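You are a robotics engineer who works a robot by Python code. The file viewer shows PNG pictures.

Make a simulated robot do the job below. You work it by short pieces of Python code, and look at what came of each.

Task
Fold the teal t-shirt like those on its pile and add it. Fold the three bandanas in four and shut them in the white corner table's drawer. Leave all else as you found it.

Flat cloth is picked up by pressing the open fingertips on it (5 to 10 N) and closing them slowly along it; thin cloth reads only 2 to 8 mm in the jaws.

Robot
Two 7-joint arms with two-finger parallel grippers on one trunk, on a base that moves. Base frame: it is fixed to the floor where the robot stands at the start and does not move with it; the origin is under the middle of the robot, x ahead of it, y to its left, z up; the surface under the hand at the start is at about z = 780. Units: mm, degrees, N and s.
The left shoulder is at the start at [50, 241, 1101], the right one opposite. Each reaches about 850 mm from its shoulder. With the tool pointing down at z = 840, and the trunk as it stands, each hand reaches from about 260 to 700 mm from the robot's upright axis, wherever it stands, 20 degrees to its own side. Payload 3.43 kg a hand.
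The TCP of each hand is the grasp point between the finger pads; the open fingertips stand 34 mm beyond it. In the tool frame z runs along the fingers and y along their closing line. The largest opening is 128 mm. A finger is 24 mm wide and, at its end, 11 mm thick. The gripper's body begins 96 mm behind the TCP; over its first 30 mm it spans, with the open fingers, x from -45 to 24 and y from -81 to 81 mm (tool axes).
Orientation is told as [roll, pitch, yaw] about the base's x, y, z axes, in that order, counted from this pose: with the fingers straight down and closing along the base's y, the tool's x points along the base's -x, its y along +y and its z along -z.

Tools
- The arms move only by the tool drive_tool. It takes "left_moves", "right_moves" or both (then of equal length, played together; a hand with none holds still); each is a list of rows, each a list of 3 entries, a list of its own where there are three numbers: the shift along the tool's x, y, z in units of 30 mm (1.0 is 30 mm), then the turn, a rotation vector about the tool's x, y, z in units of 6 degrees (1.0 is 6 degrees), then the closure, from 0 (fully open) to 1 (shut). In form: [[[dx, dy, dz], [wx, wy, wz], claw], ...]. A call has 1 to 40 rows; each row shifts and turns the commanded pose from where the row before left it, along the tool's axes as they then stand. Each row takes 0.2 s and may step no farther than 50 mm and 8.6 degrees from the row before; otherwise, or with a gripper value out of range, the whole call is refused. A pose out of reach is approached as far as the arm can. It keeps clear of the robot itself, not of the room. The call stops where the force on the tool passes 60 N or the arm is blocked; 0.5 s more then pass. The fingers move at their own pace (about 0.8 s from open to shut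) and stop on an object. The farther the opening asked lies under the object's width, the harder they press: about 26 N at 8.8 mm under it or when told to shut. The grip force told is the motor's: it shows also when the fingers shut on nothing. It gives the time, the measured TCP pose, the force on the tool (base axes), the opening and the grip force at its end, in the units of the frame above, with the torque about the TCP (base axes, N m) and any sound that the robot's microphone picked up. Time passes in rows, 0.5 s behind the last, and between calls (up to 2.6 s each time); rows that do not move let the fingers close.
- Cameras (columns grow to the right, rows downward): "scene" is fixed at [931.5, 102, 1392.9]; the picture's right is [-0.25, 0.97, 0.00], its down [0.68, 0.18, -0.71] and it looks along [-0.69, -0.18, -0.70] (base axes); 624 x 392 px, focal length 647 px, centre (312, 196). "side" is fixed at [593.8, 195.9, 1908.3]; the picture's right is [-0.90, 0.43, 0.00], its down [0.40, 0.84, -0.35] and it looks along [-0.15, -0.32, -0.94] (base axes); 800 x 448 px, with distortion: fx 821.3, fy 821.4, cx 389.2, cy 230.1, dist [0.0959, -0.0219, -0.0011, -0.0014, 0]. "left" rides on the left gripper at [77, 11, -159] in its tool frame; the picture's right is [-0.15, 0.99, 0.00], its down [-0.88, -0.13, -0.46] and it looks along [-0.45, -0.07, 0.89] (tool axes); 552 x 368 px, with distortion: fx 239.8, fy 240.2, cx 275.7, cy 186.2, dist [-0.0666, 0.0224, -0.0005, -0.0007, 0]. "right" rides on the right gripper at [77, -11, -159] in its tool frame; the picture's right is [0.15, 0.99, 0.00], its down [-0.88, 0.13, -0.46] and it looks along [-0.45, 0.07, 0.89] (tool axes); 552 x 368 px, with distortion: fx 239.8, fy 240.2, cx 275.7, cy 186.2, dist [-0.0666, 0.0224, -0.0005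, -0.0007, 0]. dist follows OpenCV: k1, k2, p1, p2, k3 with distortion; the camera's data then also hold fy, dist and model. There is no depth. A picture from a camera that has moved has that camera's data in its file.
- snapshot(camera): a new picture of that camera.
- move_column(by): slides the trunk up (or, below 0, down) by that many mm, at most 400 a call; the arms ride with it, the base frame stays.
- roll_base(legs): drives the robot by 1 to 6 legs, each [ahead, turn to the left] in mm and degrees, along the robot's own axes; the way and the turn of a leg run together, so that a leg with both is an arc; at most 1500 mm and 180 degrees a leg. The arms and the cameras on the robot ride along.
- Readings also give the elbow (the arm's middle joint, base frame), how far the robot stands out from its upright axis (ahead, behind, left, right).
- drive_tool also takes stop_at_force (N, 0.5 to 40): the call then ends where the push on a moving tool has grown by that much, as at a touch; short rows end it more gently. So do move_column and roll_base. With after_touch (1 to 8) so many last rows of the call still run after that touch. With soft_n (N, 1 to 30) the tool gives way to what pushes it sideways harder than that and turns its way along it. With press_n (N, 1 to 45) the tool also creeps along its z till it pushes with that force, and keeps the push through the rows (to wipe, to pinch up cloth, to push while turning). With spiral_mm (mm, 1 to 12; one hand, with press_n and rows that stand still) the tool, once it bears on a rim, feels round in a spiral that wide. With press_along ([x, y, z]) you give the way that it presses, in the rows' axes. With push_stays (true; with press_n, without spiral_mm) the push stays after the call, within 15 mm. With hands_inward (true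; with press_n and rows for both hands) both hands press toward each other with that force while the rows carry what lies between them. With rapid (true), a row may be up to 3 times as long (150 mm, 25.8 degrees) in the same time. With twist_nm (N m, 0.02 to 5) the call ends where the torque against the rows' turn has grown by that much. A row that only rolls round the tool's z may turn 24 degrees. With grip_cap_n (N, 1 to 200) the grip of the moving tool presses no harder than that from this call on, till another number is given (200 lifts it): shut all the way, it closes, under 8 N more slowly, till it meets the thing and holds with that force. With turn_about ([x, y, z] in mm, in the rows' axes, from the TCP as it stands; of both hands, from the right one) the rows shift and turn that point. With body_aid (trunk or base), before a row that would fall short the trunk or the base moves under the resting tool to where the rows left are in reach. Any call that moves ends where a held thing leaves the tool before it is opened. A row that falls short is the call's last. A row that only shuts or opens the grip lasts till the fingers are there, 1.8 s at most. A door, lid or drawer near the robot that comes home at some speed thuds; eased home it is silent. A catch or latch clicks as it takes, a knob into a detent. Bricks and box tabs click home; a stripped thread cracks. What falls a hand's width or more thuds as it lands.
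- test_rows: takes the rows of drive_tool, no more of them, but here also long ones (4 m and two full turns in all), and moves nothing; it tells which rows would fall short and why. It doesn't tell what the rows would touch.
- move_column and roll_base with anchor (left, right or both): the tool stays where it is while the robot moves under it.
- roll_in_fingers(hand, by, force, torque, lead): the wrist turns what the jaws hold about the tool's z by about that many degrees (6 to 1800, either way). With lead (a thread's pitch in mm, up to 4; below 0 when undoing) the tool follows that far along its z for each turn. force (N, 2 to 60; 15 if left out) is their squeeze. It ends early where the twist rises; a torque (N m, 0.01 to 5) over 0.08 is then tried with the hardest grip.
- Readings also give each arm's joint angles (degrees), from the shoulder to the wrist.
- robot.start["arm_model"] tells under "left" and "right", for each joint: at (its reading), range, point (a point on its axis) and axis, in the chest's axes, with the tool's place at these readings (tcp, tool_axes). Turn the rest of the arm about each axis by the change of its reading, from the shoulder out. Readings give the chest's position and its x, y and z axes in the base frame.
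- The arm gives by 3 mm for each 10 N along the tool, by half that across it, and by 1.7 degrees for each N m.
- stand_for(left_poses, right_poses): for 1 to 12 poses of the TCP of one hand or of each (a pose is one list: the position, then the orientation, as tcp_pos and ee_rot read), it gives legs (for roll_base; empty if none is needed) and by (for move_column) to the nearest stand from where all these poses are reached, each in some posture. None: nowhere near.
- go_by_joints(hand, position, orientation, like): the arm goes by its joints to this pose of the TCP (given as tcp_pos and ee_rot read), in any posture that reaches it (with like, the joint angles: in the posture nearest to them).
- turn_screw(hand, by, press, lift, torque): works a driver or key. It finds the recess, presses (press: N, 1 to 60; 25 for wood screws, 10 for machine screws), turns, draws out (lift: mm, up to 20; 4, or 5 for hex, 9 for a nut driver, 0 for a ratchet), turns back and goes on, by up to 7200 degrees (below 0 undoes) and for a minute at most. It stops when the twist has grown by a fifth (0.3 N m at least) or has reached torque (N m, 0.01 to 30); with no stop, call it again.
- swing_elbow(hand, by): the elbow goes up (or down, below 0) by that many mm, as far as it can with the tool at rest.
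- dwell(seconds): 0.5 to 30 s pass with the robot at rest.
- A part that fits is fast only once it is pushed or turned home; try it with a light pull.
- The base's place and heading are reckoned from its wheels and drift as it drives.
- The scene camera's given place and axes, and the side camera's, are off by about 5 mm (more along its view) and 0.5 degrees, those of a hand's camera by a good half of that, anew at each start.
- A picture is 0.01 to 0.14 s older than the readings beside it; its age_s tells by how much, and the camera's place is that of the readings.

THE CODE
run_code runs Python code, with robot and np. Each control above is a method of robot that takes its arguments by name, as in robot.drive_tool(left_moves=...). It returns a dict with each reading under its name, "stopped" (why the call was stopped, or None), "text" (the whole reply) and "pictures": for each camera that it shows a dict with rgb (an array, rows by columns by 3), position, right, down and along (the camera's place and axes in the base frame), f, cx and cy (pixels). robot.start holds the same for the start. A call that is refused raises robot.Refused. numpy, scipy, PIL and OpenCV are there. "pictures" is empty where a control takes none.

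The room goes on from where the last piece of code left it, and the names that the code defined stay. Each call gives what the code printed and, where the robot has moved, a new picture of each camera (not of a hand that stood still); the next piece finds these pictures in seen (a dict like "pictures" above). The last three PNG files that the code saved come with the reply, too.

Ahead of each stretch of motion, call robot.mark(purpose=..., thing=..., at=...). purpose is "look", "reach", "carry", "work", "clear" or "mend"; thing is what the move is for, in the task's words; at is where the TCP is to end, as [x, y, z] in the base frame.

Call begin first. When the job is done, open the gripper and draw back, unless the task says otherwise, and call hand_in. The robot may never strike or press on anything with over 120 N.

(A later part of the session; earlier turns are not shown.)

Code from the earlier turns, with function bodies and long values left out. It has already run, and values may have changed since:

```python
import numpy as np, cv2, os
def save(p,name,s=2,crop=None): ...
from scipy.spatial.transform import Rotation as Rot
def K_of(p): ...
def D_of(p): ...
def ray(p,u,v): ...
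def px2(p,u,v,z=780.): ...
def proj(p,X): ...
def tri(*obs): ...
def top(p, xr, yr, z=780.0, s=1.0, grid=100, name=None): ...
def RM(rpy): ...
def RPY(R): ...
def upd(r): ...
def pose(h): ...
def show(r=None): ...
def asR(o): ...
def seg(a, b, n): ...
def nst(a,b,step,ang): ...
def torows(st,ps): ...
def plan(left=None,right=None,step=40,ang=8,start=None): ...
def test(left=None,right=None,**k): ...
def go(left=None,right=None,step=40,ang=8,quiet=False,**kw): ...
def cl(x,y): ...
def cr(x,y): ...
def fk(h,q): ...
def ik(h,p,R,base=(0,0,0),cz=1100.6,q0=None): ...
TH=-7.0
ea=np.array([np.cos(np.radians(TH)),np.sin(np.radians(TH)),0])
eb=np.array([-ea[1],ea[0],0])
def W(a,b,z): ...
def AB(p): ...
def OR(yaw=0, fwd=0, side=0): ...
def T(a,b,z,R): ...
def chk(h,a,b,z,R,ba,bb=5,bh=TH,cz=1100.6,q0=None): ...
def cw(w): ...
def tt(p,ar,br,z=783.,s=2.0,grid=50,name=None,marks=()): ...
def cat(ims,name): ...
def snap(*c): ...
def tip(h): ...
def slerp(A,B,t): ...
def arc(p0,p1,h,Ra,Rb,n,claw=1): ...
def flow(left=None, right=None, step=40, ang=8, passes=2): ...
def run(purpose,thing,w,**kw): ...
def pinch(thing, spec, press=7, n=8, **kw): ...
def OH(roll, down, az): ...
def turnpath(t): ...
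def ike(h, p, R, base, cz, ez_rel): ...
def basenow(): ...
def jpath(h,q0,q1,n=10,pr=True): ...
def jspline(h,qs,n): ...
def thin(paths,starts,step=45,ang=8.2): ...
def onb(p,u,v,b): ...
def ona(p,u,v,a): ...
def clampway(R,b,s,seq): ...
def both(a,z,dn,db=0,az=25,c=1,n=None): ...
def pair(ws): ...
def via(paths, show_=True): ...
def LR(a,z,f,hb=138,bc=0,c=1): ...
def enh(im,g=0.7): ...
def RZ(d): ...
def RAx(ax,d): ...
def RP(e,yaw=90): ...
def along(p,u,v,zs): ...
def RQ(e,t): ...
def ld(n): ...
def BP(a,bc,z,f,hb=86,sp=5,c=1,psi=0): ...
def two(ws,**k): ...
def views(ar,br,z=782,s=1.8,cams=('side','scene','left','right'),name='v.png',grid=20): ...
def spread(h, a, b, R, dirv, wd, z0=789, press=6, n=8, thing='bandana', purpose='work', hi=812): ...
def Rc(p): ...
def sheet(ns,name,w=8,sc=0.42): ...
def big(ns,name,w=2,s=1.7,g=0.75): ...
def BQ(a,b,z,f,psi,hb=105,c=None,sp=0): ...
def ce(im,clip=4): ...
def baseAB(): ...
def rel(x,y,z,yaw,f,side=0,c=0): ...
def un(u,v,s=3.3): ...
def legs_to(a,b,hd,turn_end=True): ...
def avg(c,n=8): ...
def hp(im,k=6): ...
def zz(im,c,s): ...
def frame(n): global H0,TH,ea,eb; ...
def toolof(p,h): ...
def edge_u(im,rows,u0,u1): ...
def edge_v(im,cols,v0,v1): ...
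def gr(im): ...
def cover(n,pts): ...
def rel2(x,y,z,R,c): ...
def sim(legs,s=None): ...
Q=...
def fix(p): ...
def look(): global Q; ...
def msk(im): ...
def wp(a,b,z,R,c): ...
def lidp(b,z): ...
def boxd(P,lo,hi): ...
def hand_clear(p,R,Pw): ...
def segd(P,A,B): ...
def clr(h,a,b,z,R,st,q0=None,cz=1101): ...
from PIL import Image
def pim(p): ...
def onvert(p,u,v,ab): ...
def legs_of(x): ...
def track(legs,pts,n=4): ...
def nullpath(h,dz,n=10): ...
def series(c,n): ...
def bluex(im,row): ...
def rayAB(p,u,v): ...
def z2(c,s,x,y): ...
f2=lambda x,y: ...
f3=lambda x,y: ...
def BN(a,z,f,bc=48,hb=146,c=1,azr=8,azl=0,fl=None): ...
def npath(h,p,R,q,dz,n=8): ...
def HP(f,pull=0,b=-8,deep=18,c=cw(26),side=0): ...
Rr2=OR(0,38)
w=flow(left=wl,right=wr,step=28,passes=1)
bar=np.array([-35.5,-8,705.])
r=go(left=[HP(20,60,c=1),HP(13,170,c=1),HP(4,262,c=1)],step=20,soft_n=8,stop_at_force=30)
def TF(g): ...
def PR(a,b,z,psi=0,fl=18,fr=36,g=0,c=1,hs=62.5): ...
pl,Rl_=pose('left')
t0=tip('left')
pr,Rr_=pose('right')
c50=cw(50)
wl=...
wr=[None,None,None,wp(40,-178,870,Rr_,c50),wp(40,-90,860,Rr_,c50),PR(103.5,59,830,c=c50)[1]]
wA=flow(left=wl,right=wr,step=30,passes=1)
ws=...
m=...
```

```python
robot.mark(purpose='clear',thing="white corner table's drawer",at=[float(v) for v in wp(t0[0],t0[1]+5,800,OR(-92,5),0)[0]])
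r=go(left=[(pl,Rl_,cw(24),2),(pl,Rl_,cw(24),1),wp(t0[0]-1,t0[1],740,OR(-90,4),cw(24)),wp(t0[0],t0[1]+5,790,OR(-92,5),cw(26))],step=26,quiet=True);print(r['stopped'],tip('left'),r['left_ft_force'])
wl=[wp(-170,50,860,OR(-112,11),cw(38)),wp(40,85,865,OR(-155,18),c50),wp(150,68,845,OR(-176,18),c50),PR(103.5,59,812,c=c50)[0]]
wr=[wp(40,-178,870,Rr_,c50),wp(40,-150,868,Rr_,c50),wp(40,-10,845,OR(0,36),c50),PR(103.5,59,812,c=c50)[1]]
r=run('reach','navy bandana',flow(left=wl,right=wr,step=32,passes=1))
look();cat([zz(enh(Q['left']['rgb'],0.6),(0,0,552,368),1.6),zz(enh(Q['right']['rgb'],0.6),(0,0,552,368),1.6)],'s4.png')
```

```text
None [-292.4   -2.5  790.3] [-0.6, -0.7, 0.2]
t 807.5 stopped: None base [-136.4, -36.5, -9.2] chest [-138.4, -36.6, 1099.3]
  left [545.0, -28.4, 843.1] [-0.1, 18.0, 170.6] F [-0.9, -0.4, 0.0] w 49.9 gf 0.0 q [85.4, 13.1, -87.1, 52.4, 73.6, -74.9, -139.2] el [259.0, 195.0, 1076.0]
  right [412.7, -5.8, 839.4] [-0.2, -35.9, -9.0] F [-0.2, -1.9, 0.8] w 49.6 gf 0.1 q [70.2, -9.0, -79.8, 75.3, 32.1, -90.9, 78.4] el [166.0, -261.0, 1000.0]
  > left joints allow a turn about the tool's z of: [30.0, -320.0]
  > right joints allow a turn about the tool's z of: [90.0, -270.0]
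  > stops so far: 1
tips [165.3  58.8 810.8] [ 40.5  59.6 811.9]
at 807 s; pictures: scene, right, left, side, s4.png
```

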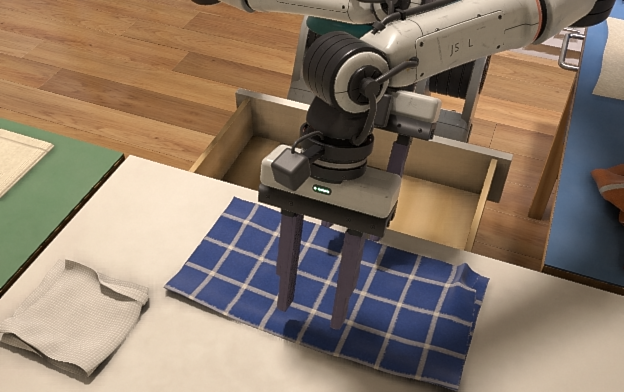

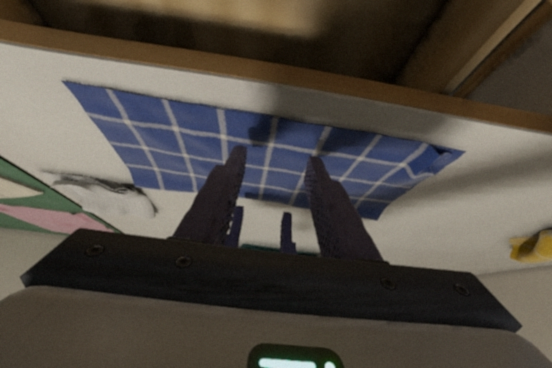

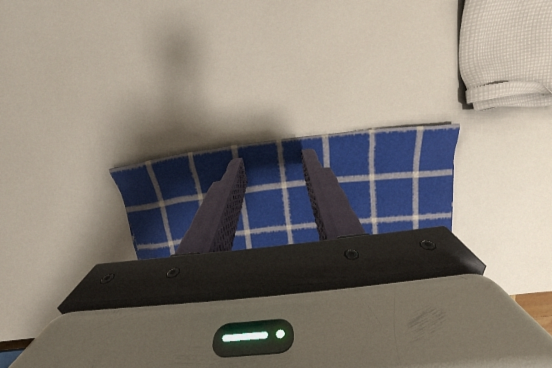

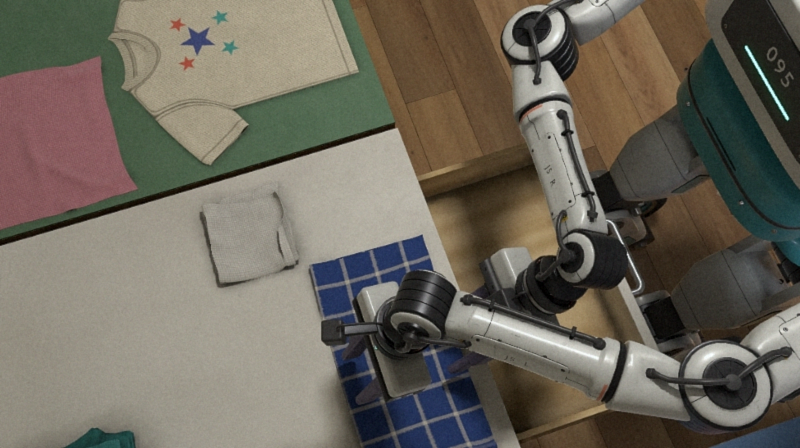

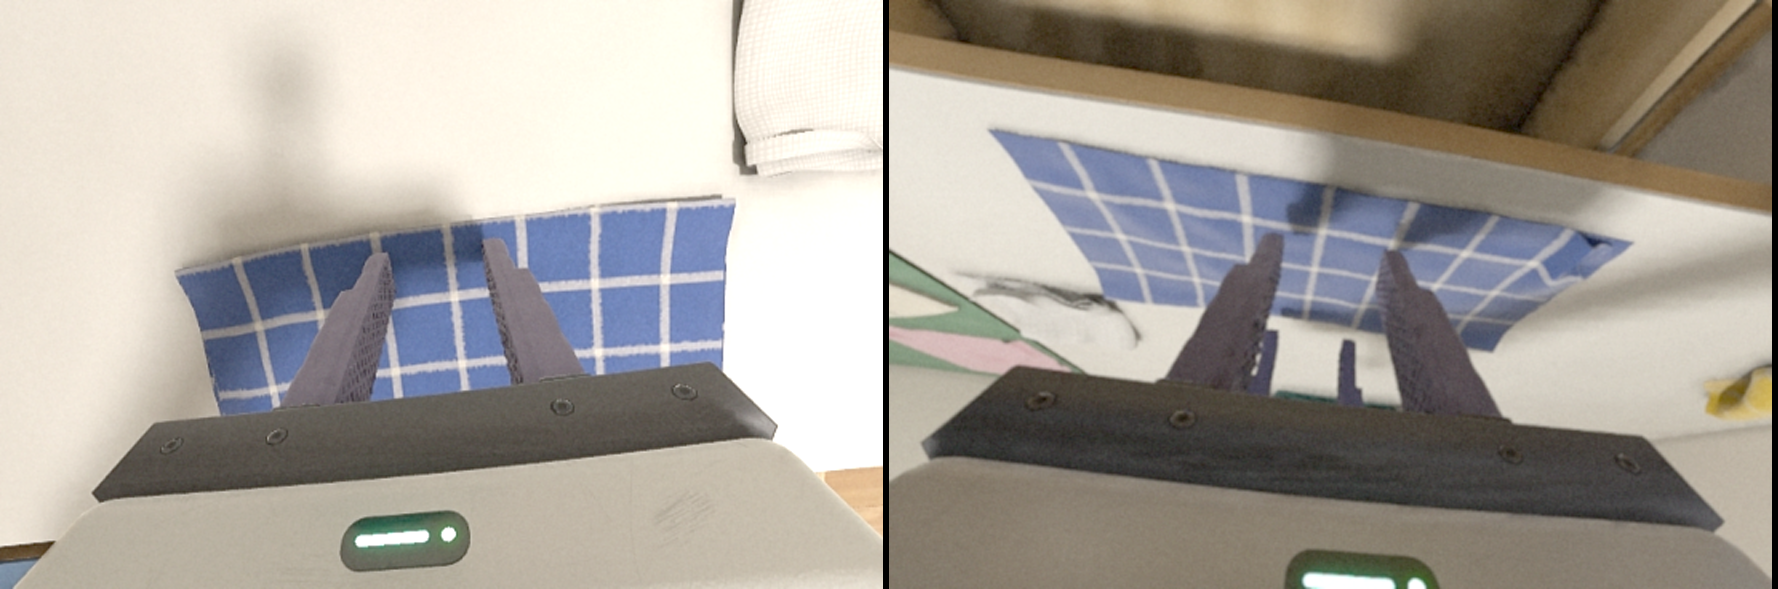

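```python
for uv in[(178,271),(735,200),(446,228),(456,300)]: print('L',AB(px2(Q['left'],uv[0]/1.6,uv[1]/1.6,786)).round())
for uv in[(990,130),(1632,242),(1330,188),(1102,298),(1494,351)]: print('R',AB(px2(Q['right'],(uv[0]-889)/1.6,uv[1]/1.6,783)).round())
```

```text
L [182. 230. 786.]
L [ 177. -118.  786.]
L [184.  55. 786.]
L [140.  55. 786.]
R [   8. -116.  783.]
R [ 17. 229. 783.]
R [ 14.  54. 783.]
R [ 200. -138.  783.]
R [204. 243. 783.]
at 807 s; pictures: none, as the robot has not moved
```

```python
Rl_=OR(-180,18);Rr_=OR(0,28);z3=np.zeros(3)
r=pinch('navy bandana',{'left':(165,57,791,Rl_,z3),'right':(42,57,793,Rr_,z3)},press=9,n=11)
look();cat([zz(enh(Q['left']['rgb'],0.6),(150,60,400,260),3.4),zz(enh(Q['right']['rgb'],0.6),(150,60,400,260),3.4)],'s3.png')
```

```text
t 818.8 stopped: None base [-136.4, -36.5, -9.2] chest [-139.9, -36.5, 1099.3]
  left [548.6, -31.1, 817.2] [0.1, 18.3, 170.7] F [-1.2, -1.6, 7.8] w 4.8 gf 4.5 q [82.6, 11.4, -86.8, 49.0, 71.9, -72.2, -140.4] el [258.0, 186.0, 1060.0]
  right [424.0, -9.9, 816.7] [0.4, -28.9, -9.7] F [-0.9, 0.0, 10.0] w 4.8 gf 4.3 q [69.1, -10.7, -76.5, 66.2, 36.7, -87.6, 72.2] el [164.0, -252.0, 996.0]
  > left joints allow a turn about the tool's z of: [30.0, -320.0]
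  > right joints allow a turn about the tool's z of: [80.0, -160.0]
  > stops so far: 1
tips [169.4  56.6 784.9] [ 48.8  57.6 786.9]
at 819 s; pictures: scene, right, left, side, s3.png
```

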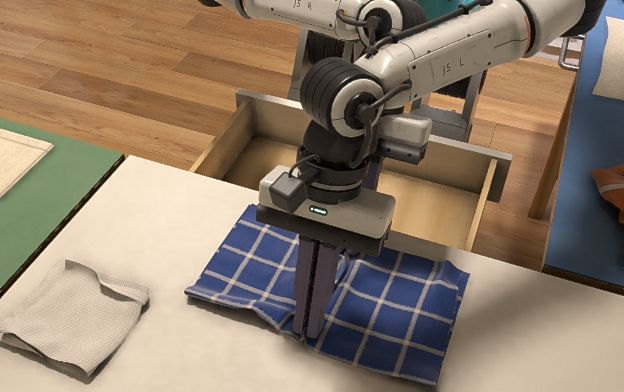

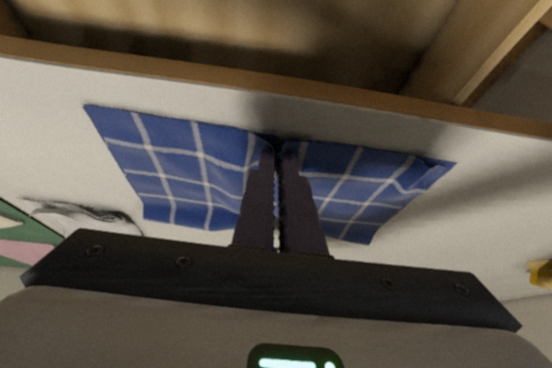

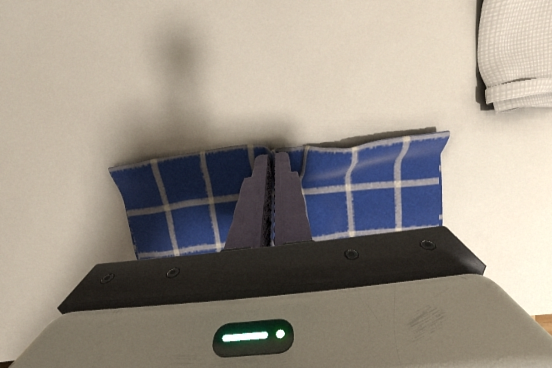

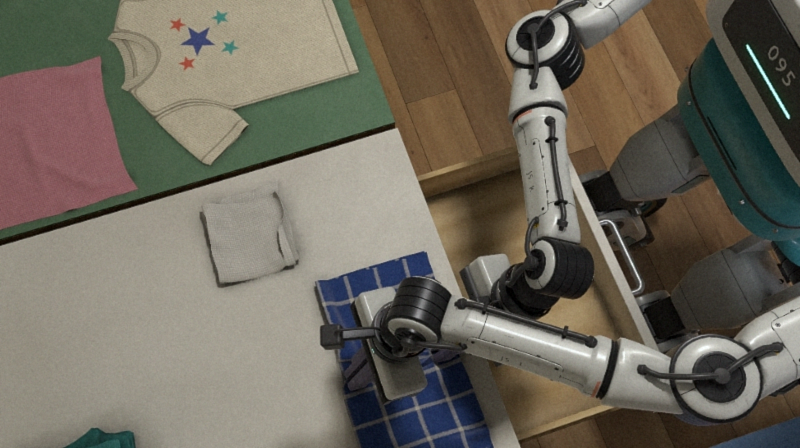

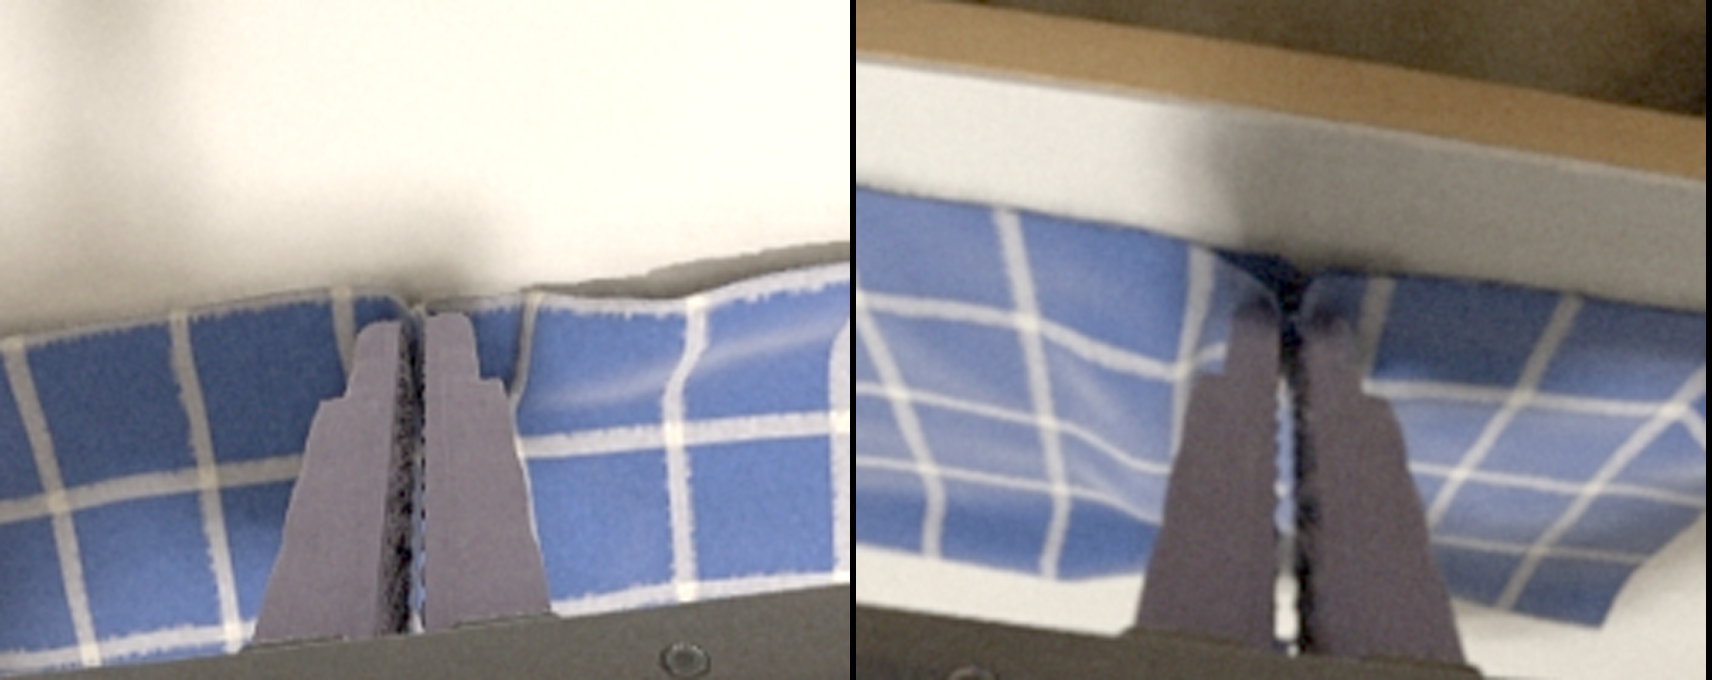

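```python
pl,Rl_=pose('left');pr,Rr_=pose('right')
w=dict(left=[(None,None,1,2),(pl+[0,0,55]-3*ea,Rl_,1)],right=[(None,None,1,2),(pr+[0,0,55]-3*ea,Rr_,1)])
r=run('work','navy bandana',w,step=16)
Rh7=avg('right',6);look();cat([zz(enh(Q['left']['rgb'],0.6),(150,60,400,260),3.4),zz(enh(Rh7['rgb'],0.5),(150,30,400,230),3.4)],'s1.png')
```

```text
t 820.5 stopped: None base [-136.4, -36.5, -9.2] chest [-138.2, -36.5, 1099.2]
  left [546.0, -29.6, 866.3] [0.1, 18.0, 170.7] F [-0.4, -1.8, 0.9] w 4.2 gf 2.8 q [86.7, 12.9, -84.5, 52.3, 73.2, -77.7, -139.9] el [260.0, 194.0, 1083.0]
  right [421.8, -10.3, 865.2] [0.2, -28.3, -9.7] F [0.8, -0.3, -1.6] w 4.5 gf 2.6 q [73.1, -11.0, -72.5, 68.5, 39.2, -93.5, 71.0] el [171.0, -252.0, 1017.0]
  > left joints allow a turn about the tool's z of: [30.0, -320.0]
  > right joints allow a turn about the tool's z of: [80.0, -160.0]
  > stops so far: 1
tips [166.4  57.6 834. ] [ 46.4  56.7 835.3]
right noise 4.935866037295525
at 821 s; pictures: scene, right, left, side, s1.png
```

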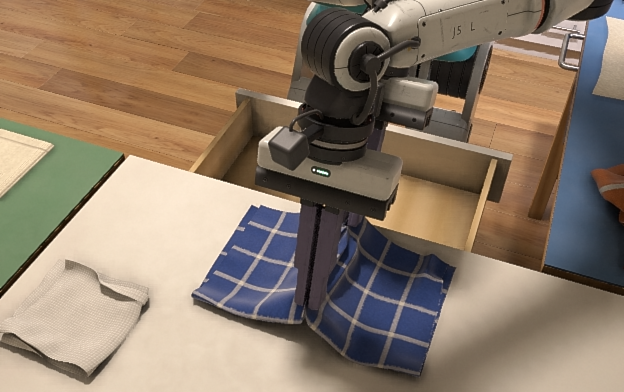

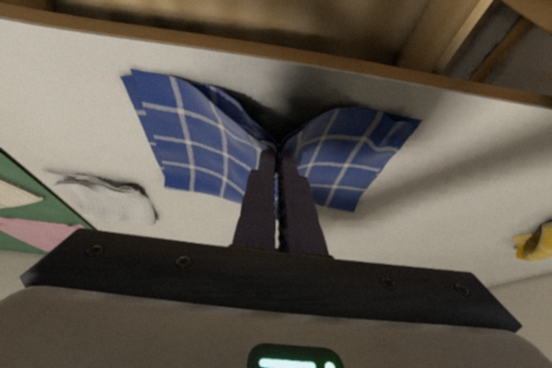

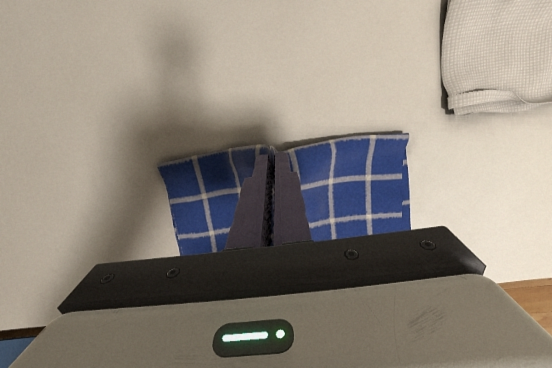

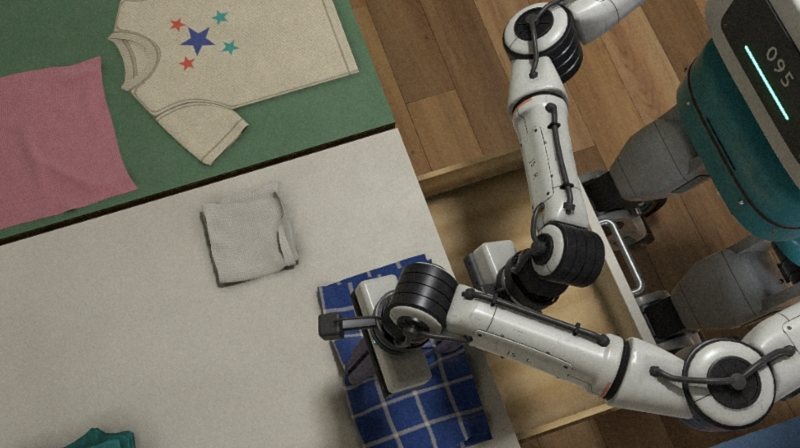

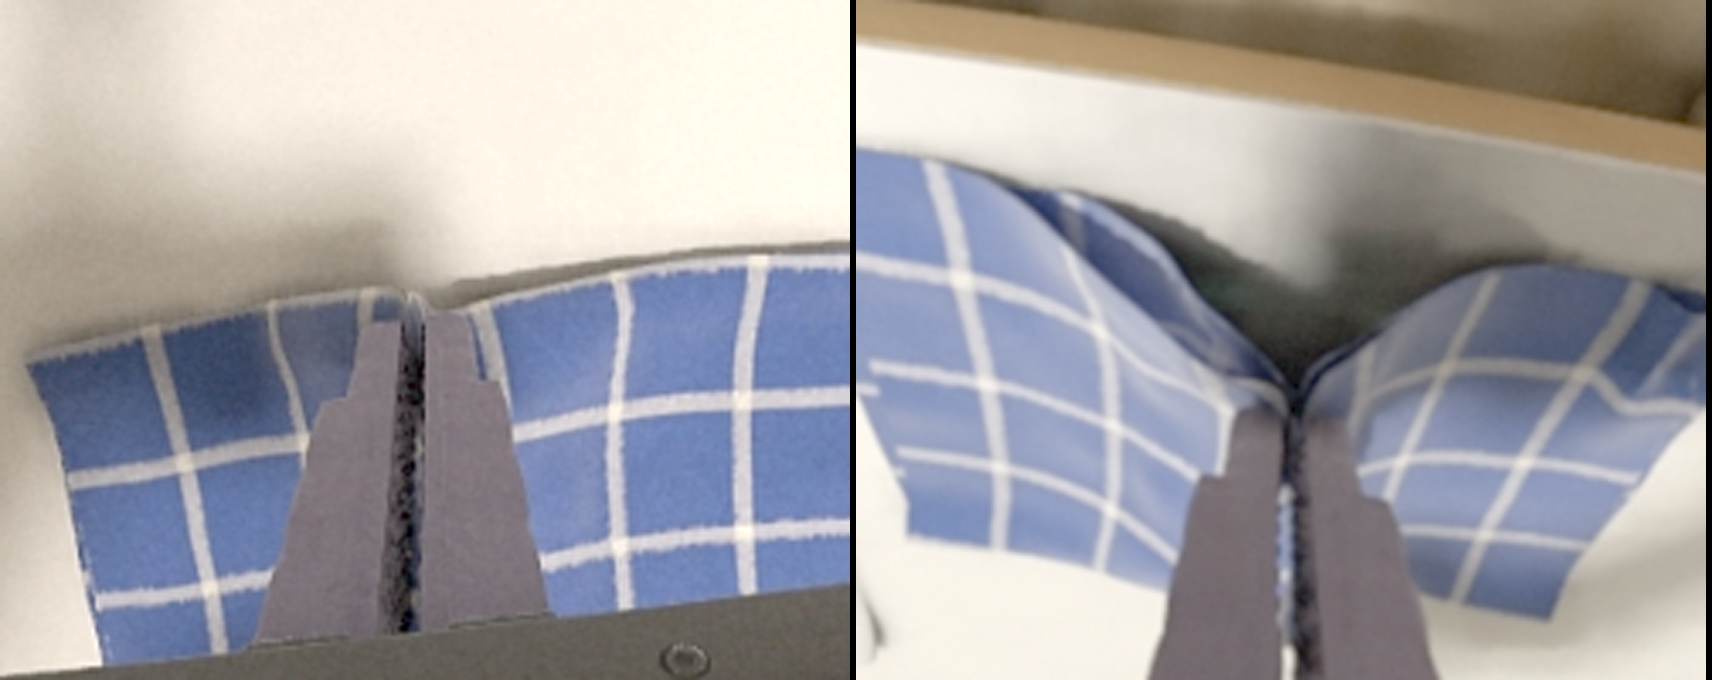

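```python
k=dict(hs=60)
ws=[PR(106,57,900,0,18,28,**k),PR(104,57,958,3,18,28,**k),PR(60,72,968,35,15,27,3,**k),PR(0,88,962,72,12,25,8,**k),PR(-38,94,945,90,10,24,10,**k),PR(-42,94,885,90,10,24,11,**k)]
w=two(ws,step=20,ang=5);print(len(w['left']))
r=run('carry','navy bandana',w)
look();cat([zz(enh(Q['left']['rgb'],0.6),(0,0,552,368),1.6),zz(enh(Q['right']['rgb'],0.6),(0,0,552,368),1.6)],'s4.png')
```

```text
30
t 827.1 stopped: None base [-136.4, -36.5, -9.2] chest [-138.4, -36.5, 1100.1]
  left [359.3, 92.0, 916.9] [10.9, 10.0, -97.6] F [0.0, -0.6, -0.2] w 4.2 gf 2.9 q [99.1, 41.9, -92.9, 108.9, 83.6, -96.0, -23.3] el [219.0, 344.0, 1138.0]
  right [338.8, -33.7, 916.0] [-11.9, -23.6, 85.5] F [-0.6, 0.5, 1.2] w 2.9 gf 26.1 q [74.8, 12.2, -66.8, 95.0, 71.4, -84.6, -15.6] el [159.0, -377.0, 1027.0]
  > left joints allow a turn about the tool's z of: [150.0, -190.0]
  > right joints allow a turn about the tool's z of: [210.0, -160.0]
  > stops so far: 1
tips [-41.7 153.5 884. ] [-42.   34.  885.5]
at 827 s; pictures: scene, right, left, side, s4.png
```

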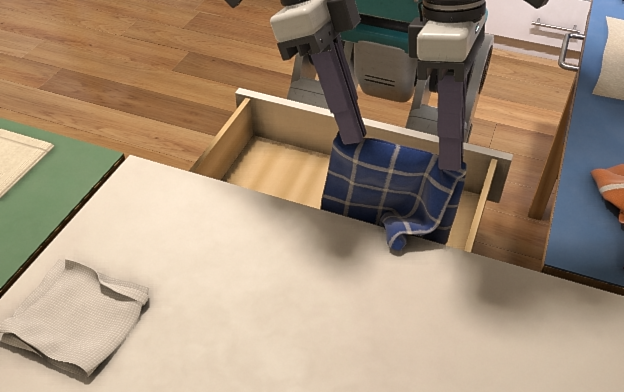

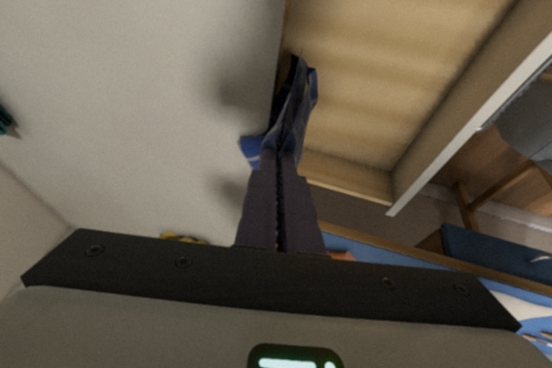

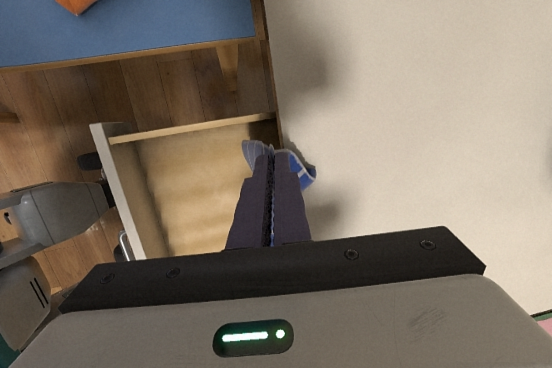

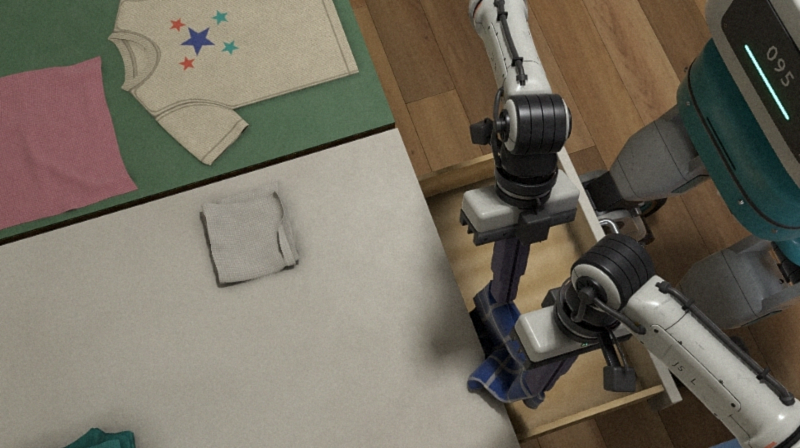

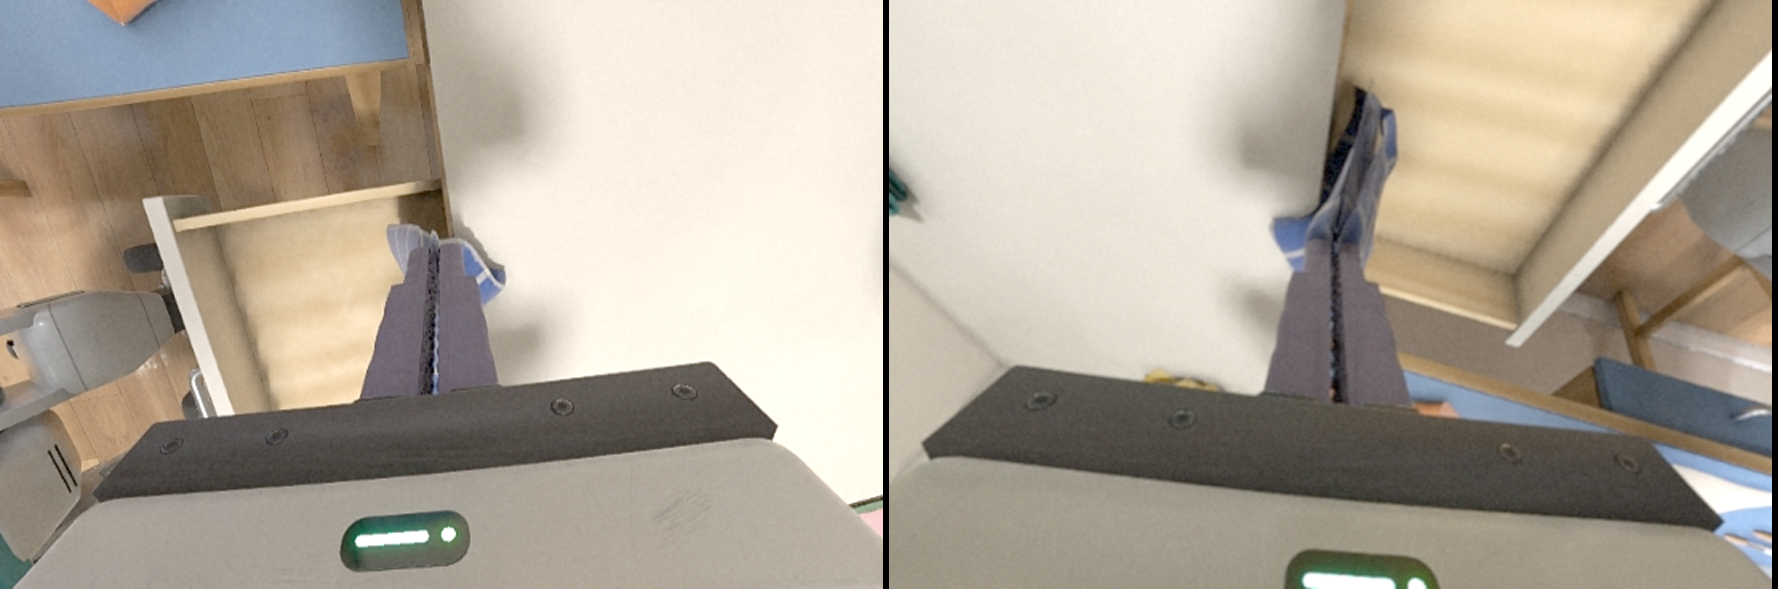

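```python
w=two([PR(-85,94,900,90,10,24,11,**k)],step=14,ang=5,passes=0)
r=run('carry','navy bandana',w)
upd(robot.dwell(seconds=0.5))
look();cat([zz(enh(Q['scene']['rgb'],0.6),(290,70,510,270),4),zz(enh(Q['left']['rgb'],0.6),(200,90,350,240),5)],'s2.png')
Image.fromarray(zz(enh(Q['right']['rgb'],0.6),(200,20,370,200),5)).save('s3.png')
```

```text
t 828.6 stopped: None base [-136.4, -36.5, -9.2] chest [-138.2, -36.6, 1100.0]
  left [316.9, 99.3, 932.9] [11.2, 9.8, -97.2] F [0.6, -1.4, 0.2] w 4.2 gf 3.6 q [100.9, 45.2, -90.6, 118.4, 86.6, -99.1, -17.0] el [208.0, 360.0, 1144.0]
  right [296.8, -27.9, 930.8] [-11.9, -23.6, 85.5] F [0.0, 1.8, -0.3] w 2.9 gf 25.9 q [75.1, 13.1, -66.1, 104.2, 71.7, -87.9, -7.8] el [158.0, -382.0, 1029.0]
  > left joints allow a turn about the tool's z of: [150.0, -190.0]
  > right joints allow a turn about the tool's z of: [190.0, -160.0]
  > stops so far: 1
tips [-84.6 153.8 900. ] [-84.4  33.  900.3]
at 829 s; pictures: scene, right, left, side, s2.png, s3.png
```

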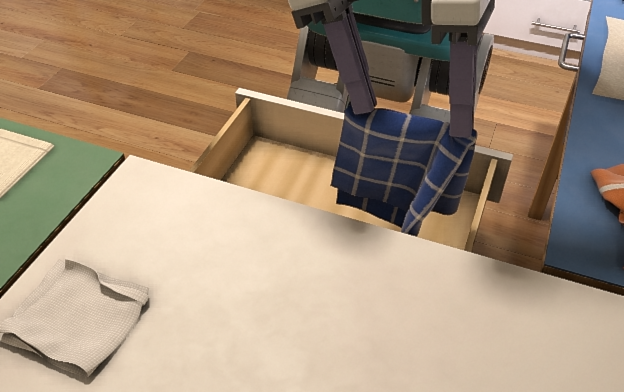

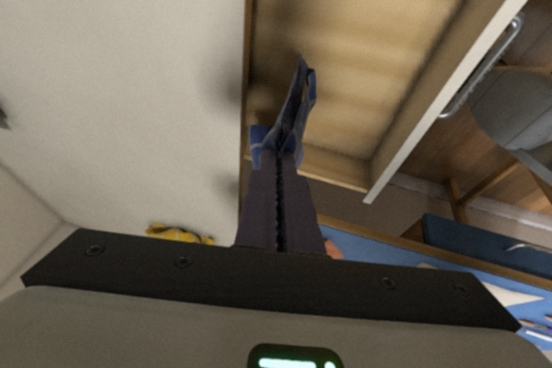

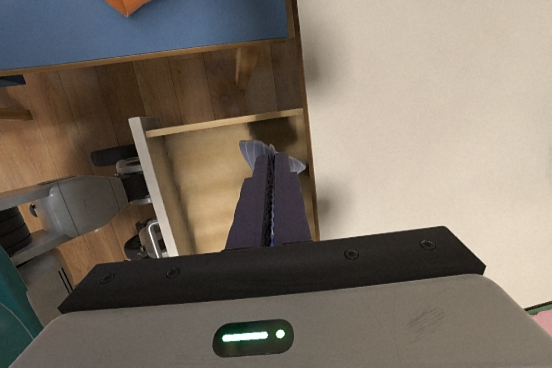

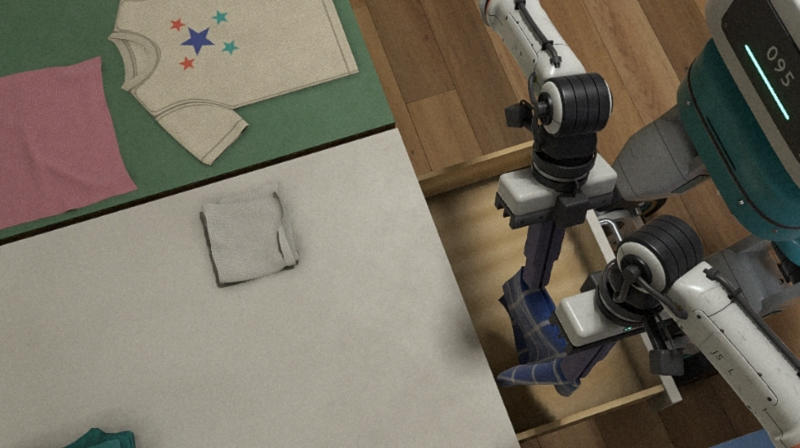

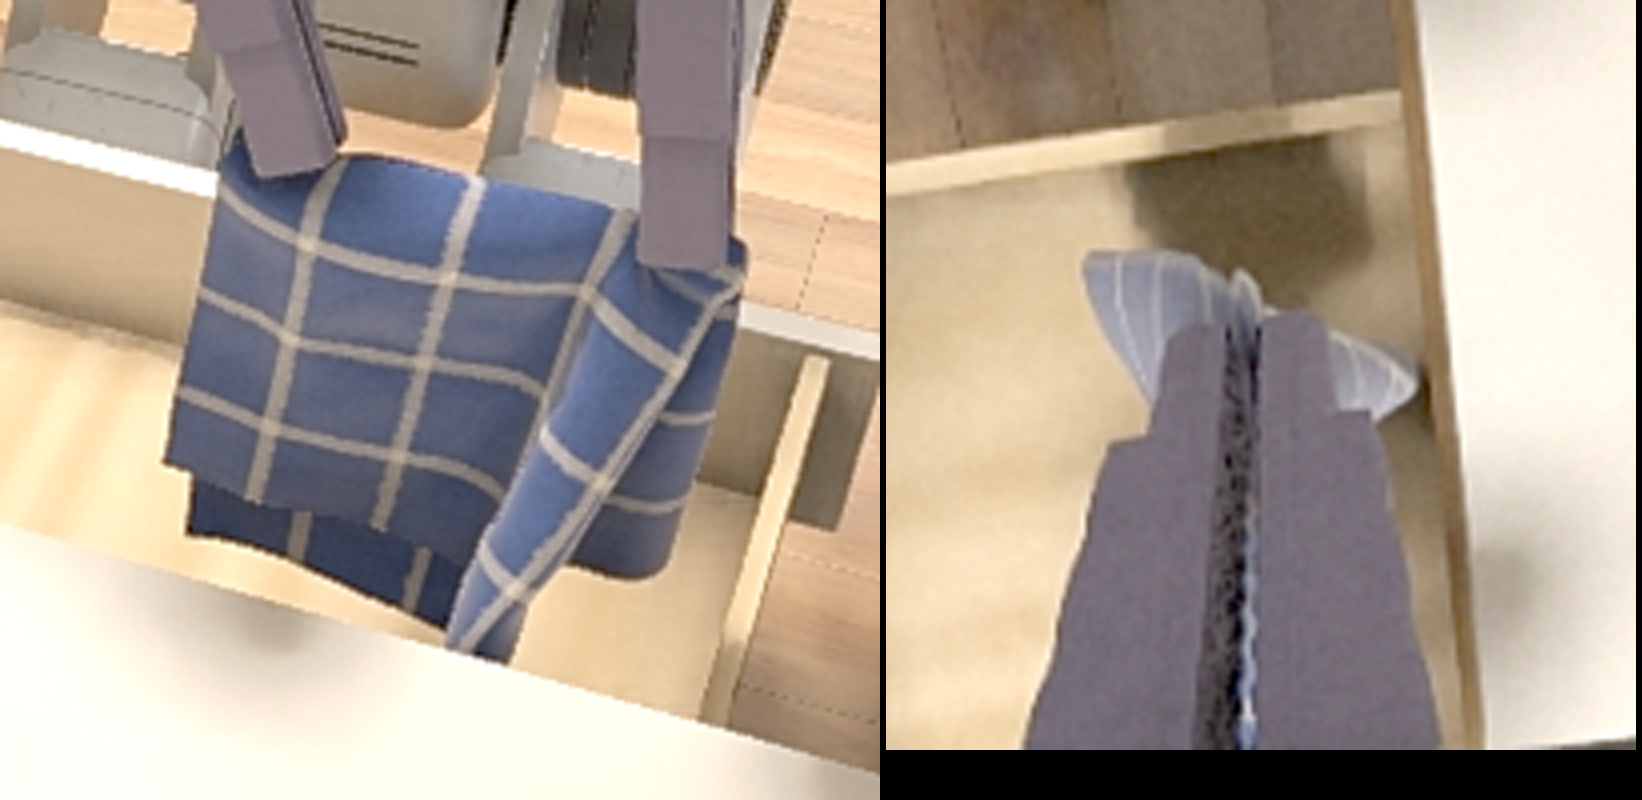

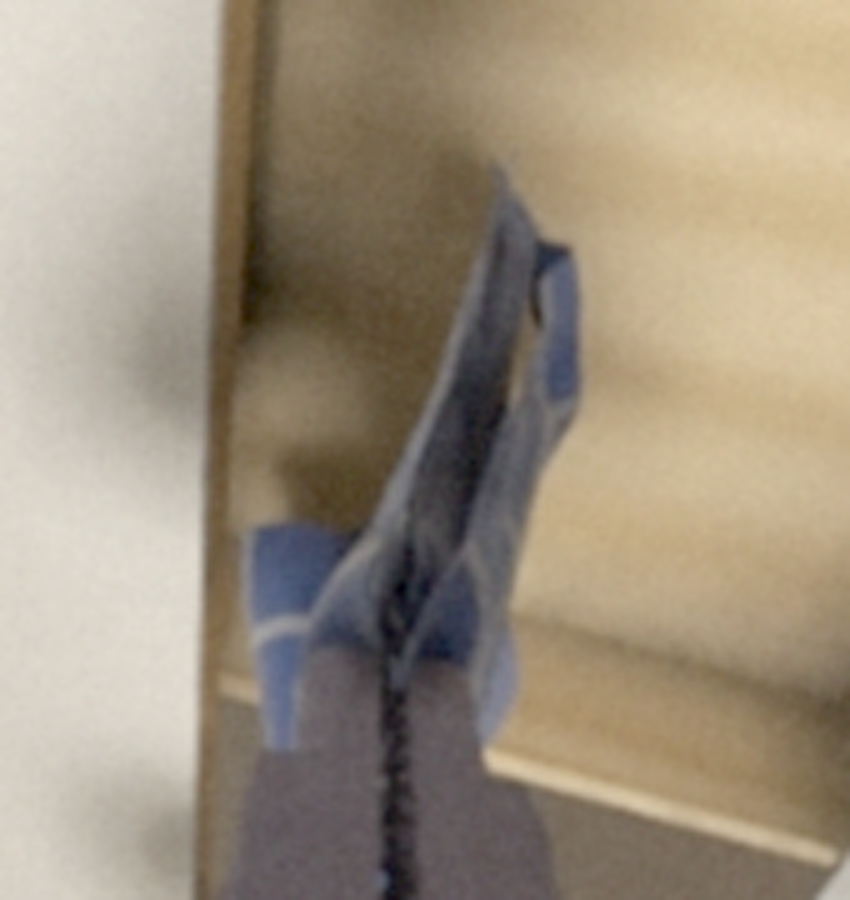

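```python
Sd=fix(avg('side',6));Sc=Q['scene'];Lq=avg('left',4);Rq=avg('right',6)
Image.fromarray(zz(enh(Sd['rgb'],0.55),(480,260,620,410),7)).save('s1.png')
sc=lambda x,y:z2((290,70),4,x,y)
print('far rib stripe3',*[np.round(v,1) for v in (lambda X,e:(AB(X),e))(*tri((Sc,*sc(517,590)),(Lq,*z2((200,90),5,1397-886,367))))])
print('far rib end',*[np.round(v,1) for v in (lambda X,e:(AB(X),e))(*tri((Sd,499,378),(Lq,*z2((200,90),5,1417-886,378))))])
print('near rib end',*[np.round(v,1) for v in (lambda X,e:(AB(X),e))(*tri((Sc,*sc(660,572)),(Lq,*z2((200,90),5,1086-886,262))))])
print('far outer corner',along(Sc,*sc(165,462),[760,750,740]),'inner',along(Sc,*sc(188,533),[750,740,730,720]))
print(*[np.round(v,1) for v in (lambda X,e:(AB(X),e))(*tri((Sc,*sc(165,462)),(Rq,*z2((200,20),5,500,165))))])
print(AB(Sc['position']),AB(Sd['position']))
```

```text
side noise 2.0994250560451015
left noise 6.180113683097643
right noise 3.5549724398016833
far rib stripe3 [-35.2 134.5 796.1] [6.1 6.1]
far rib end [-20.2 116.1 759.3] [0.3 0.3]
near rib end [-111.5  170.7  743.4] [6.8 6.8]
far outer corner [[-83.0, 4.0, 760.0], [-93.0, 1.0, 750.0], [-103.0, -3.0, 740.0]] inner [[-63.0, 21.0, 750.0], [-72.0, 18.0, 740.0], [-81.0, 14.0, 730.0], [-91.0, 11.0, 720.0]]
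[-75.8  -0.8 761.5] [7.6 7.6]
[ 539.7  220.  1392.9] [ 193.1  272.  1908.3]
at 831 s; pictures: s1.png
```

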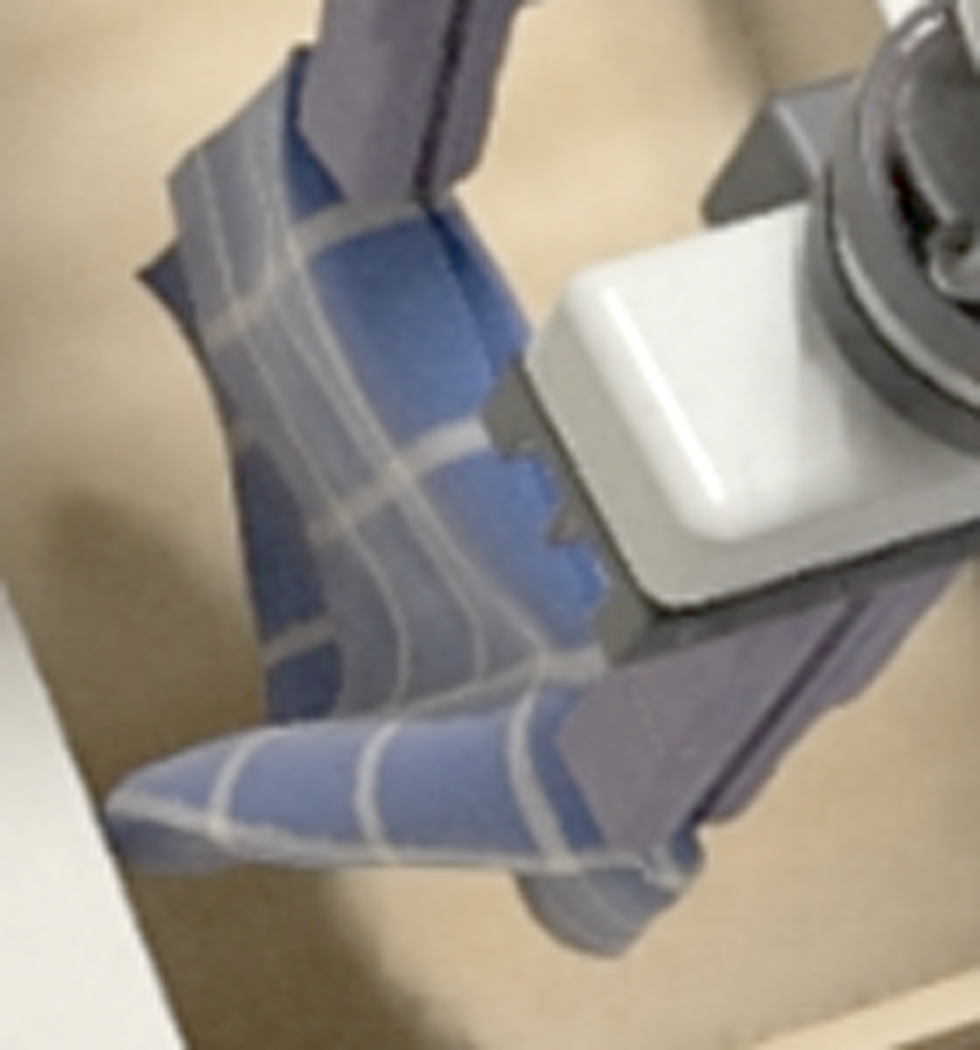

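```python
w=two([PR(-80,84,895,90,31,33,11,hs=61)],step=14,ang=4,passes=0)
r=run('work','navy bandana',w)
upd(robot.dwell(seconds=0.5))
look();cat([zz(enh(Q['scene']['rgb'],0.6),(290,70,510,270),4),zz(enh(Q['side']['rgb'],0.55),(470,260,620,410),5.3)],'s2.png')
```

```text
t 832.4 stopped: None base [-136.4, -36.5, -9.2] chest [-138.3, -36.6, 1100.3]
  left [318.4, 77.7, 924.3] [13.3, 30.1, -92.8] F [-2.1, -0.8, 1.5] w 4.2 gf 3.0 q [108.4, 24.5, -106.2, 109.5, 88.2, -105.9, -6.4] el [241.0, 258.9, 1187.0]
  right [298.9, -42.4, 922.2] [-13.0, -32.4, 87.8] F [-0.8, 2.7, -0.3] w 2.9 gf 25.9 q [68.4, 20.6, -62.8, 108.8, 71.9, -79.5, -13.5] el [133.0, -418.0, 1000.0]
  > left joints allow a turn about the tool's z of: [160.0, -180.0]
  > right joints allow a turn about the tool's z of: [160.0, -140.0]
  > stops so far: 1
tips [-80.1 144.2 895.7] [-80.4  23.7 894.2]
at 833 s; pictures: scene, right, left, side, s2.png
```

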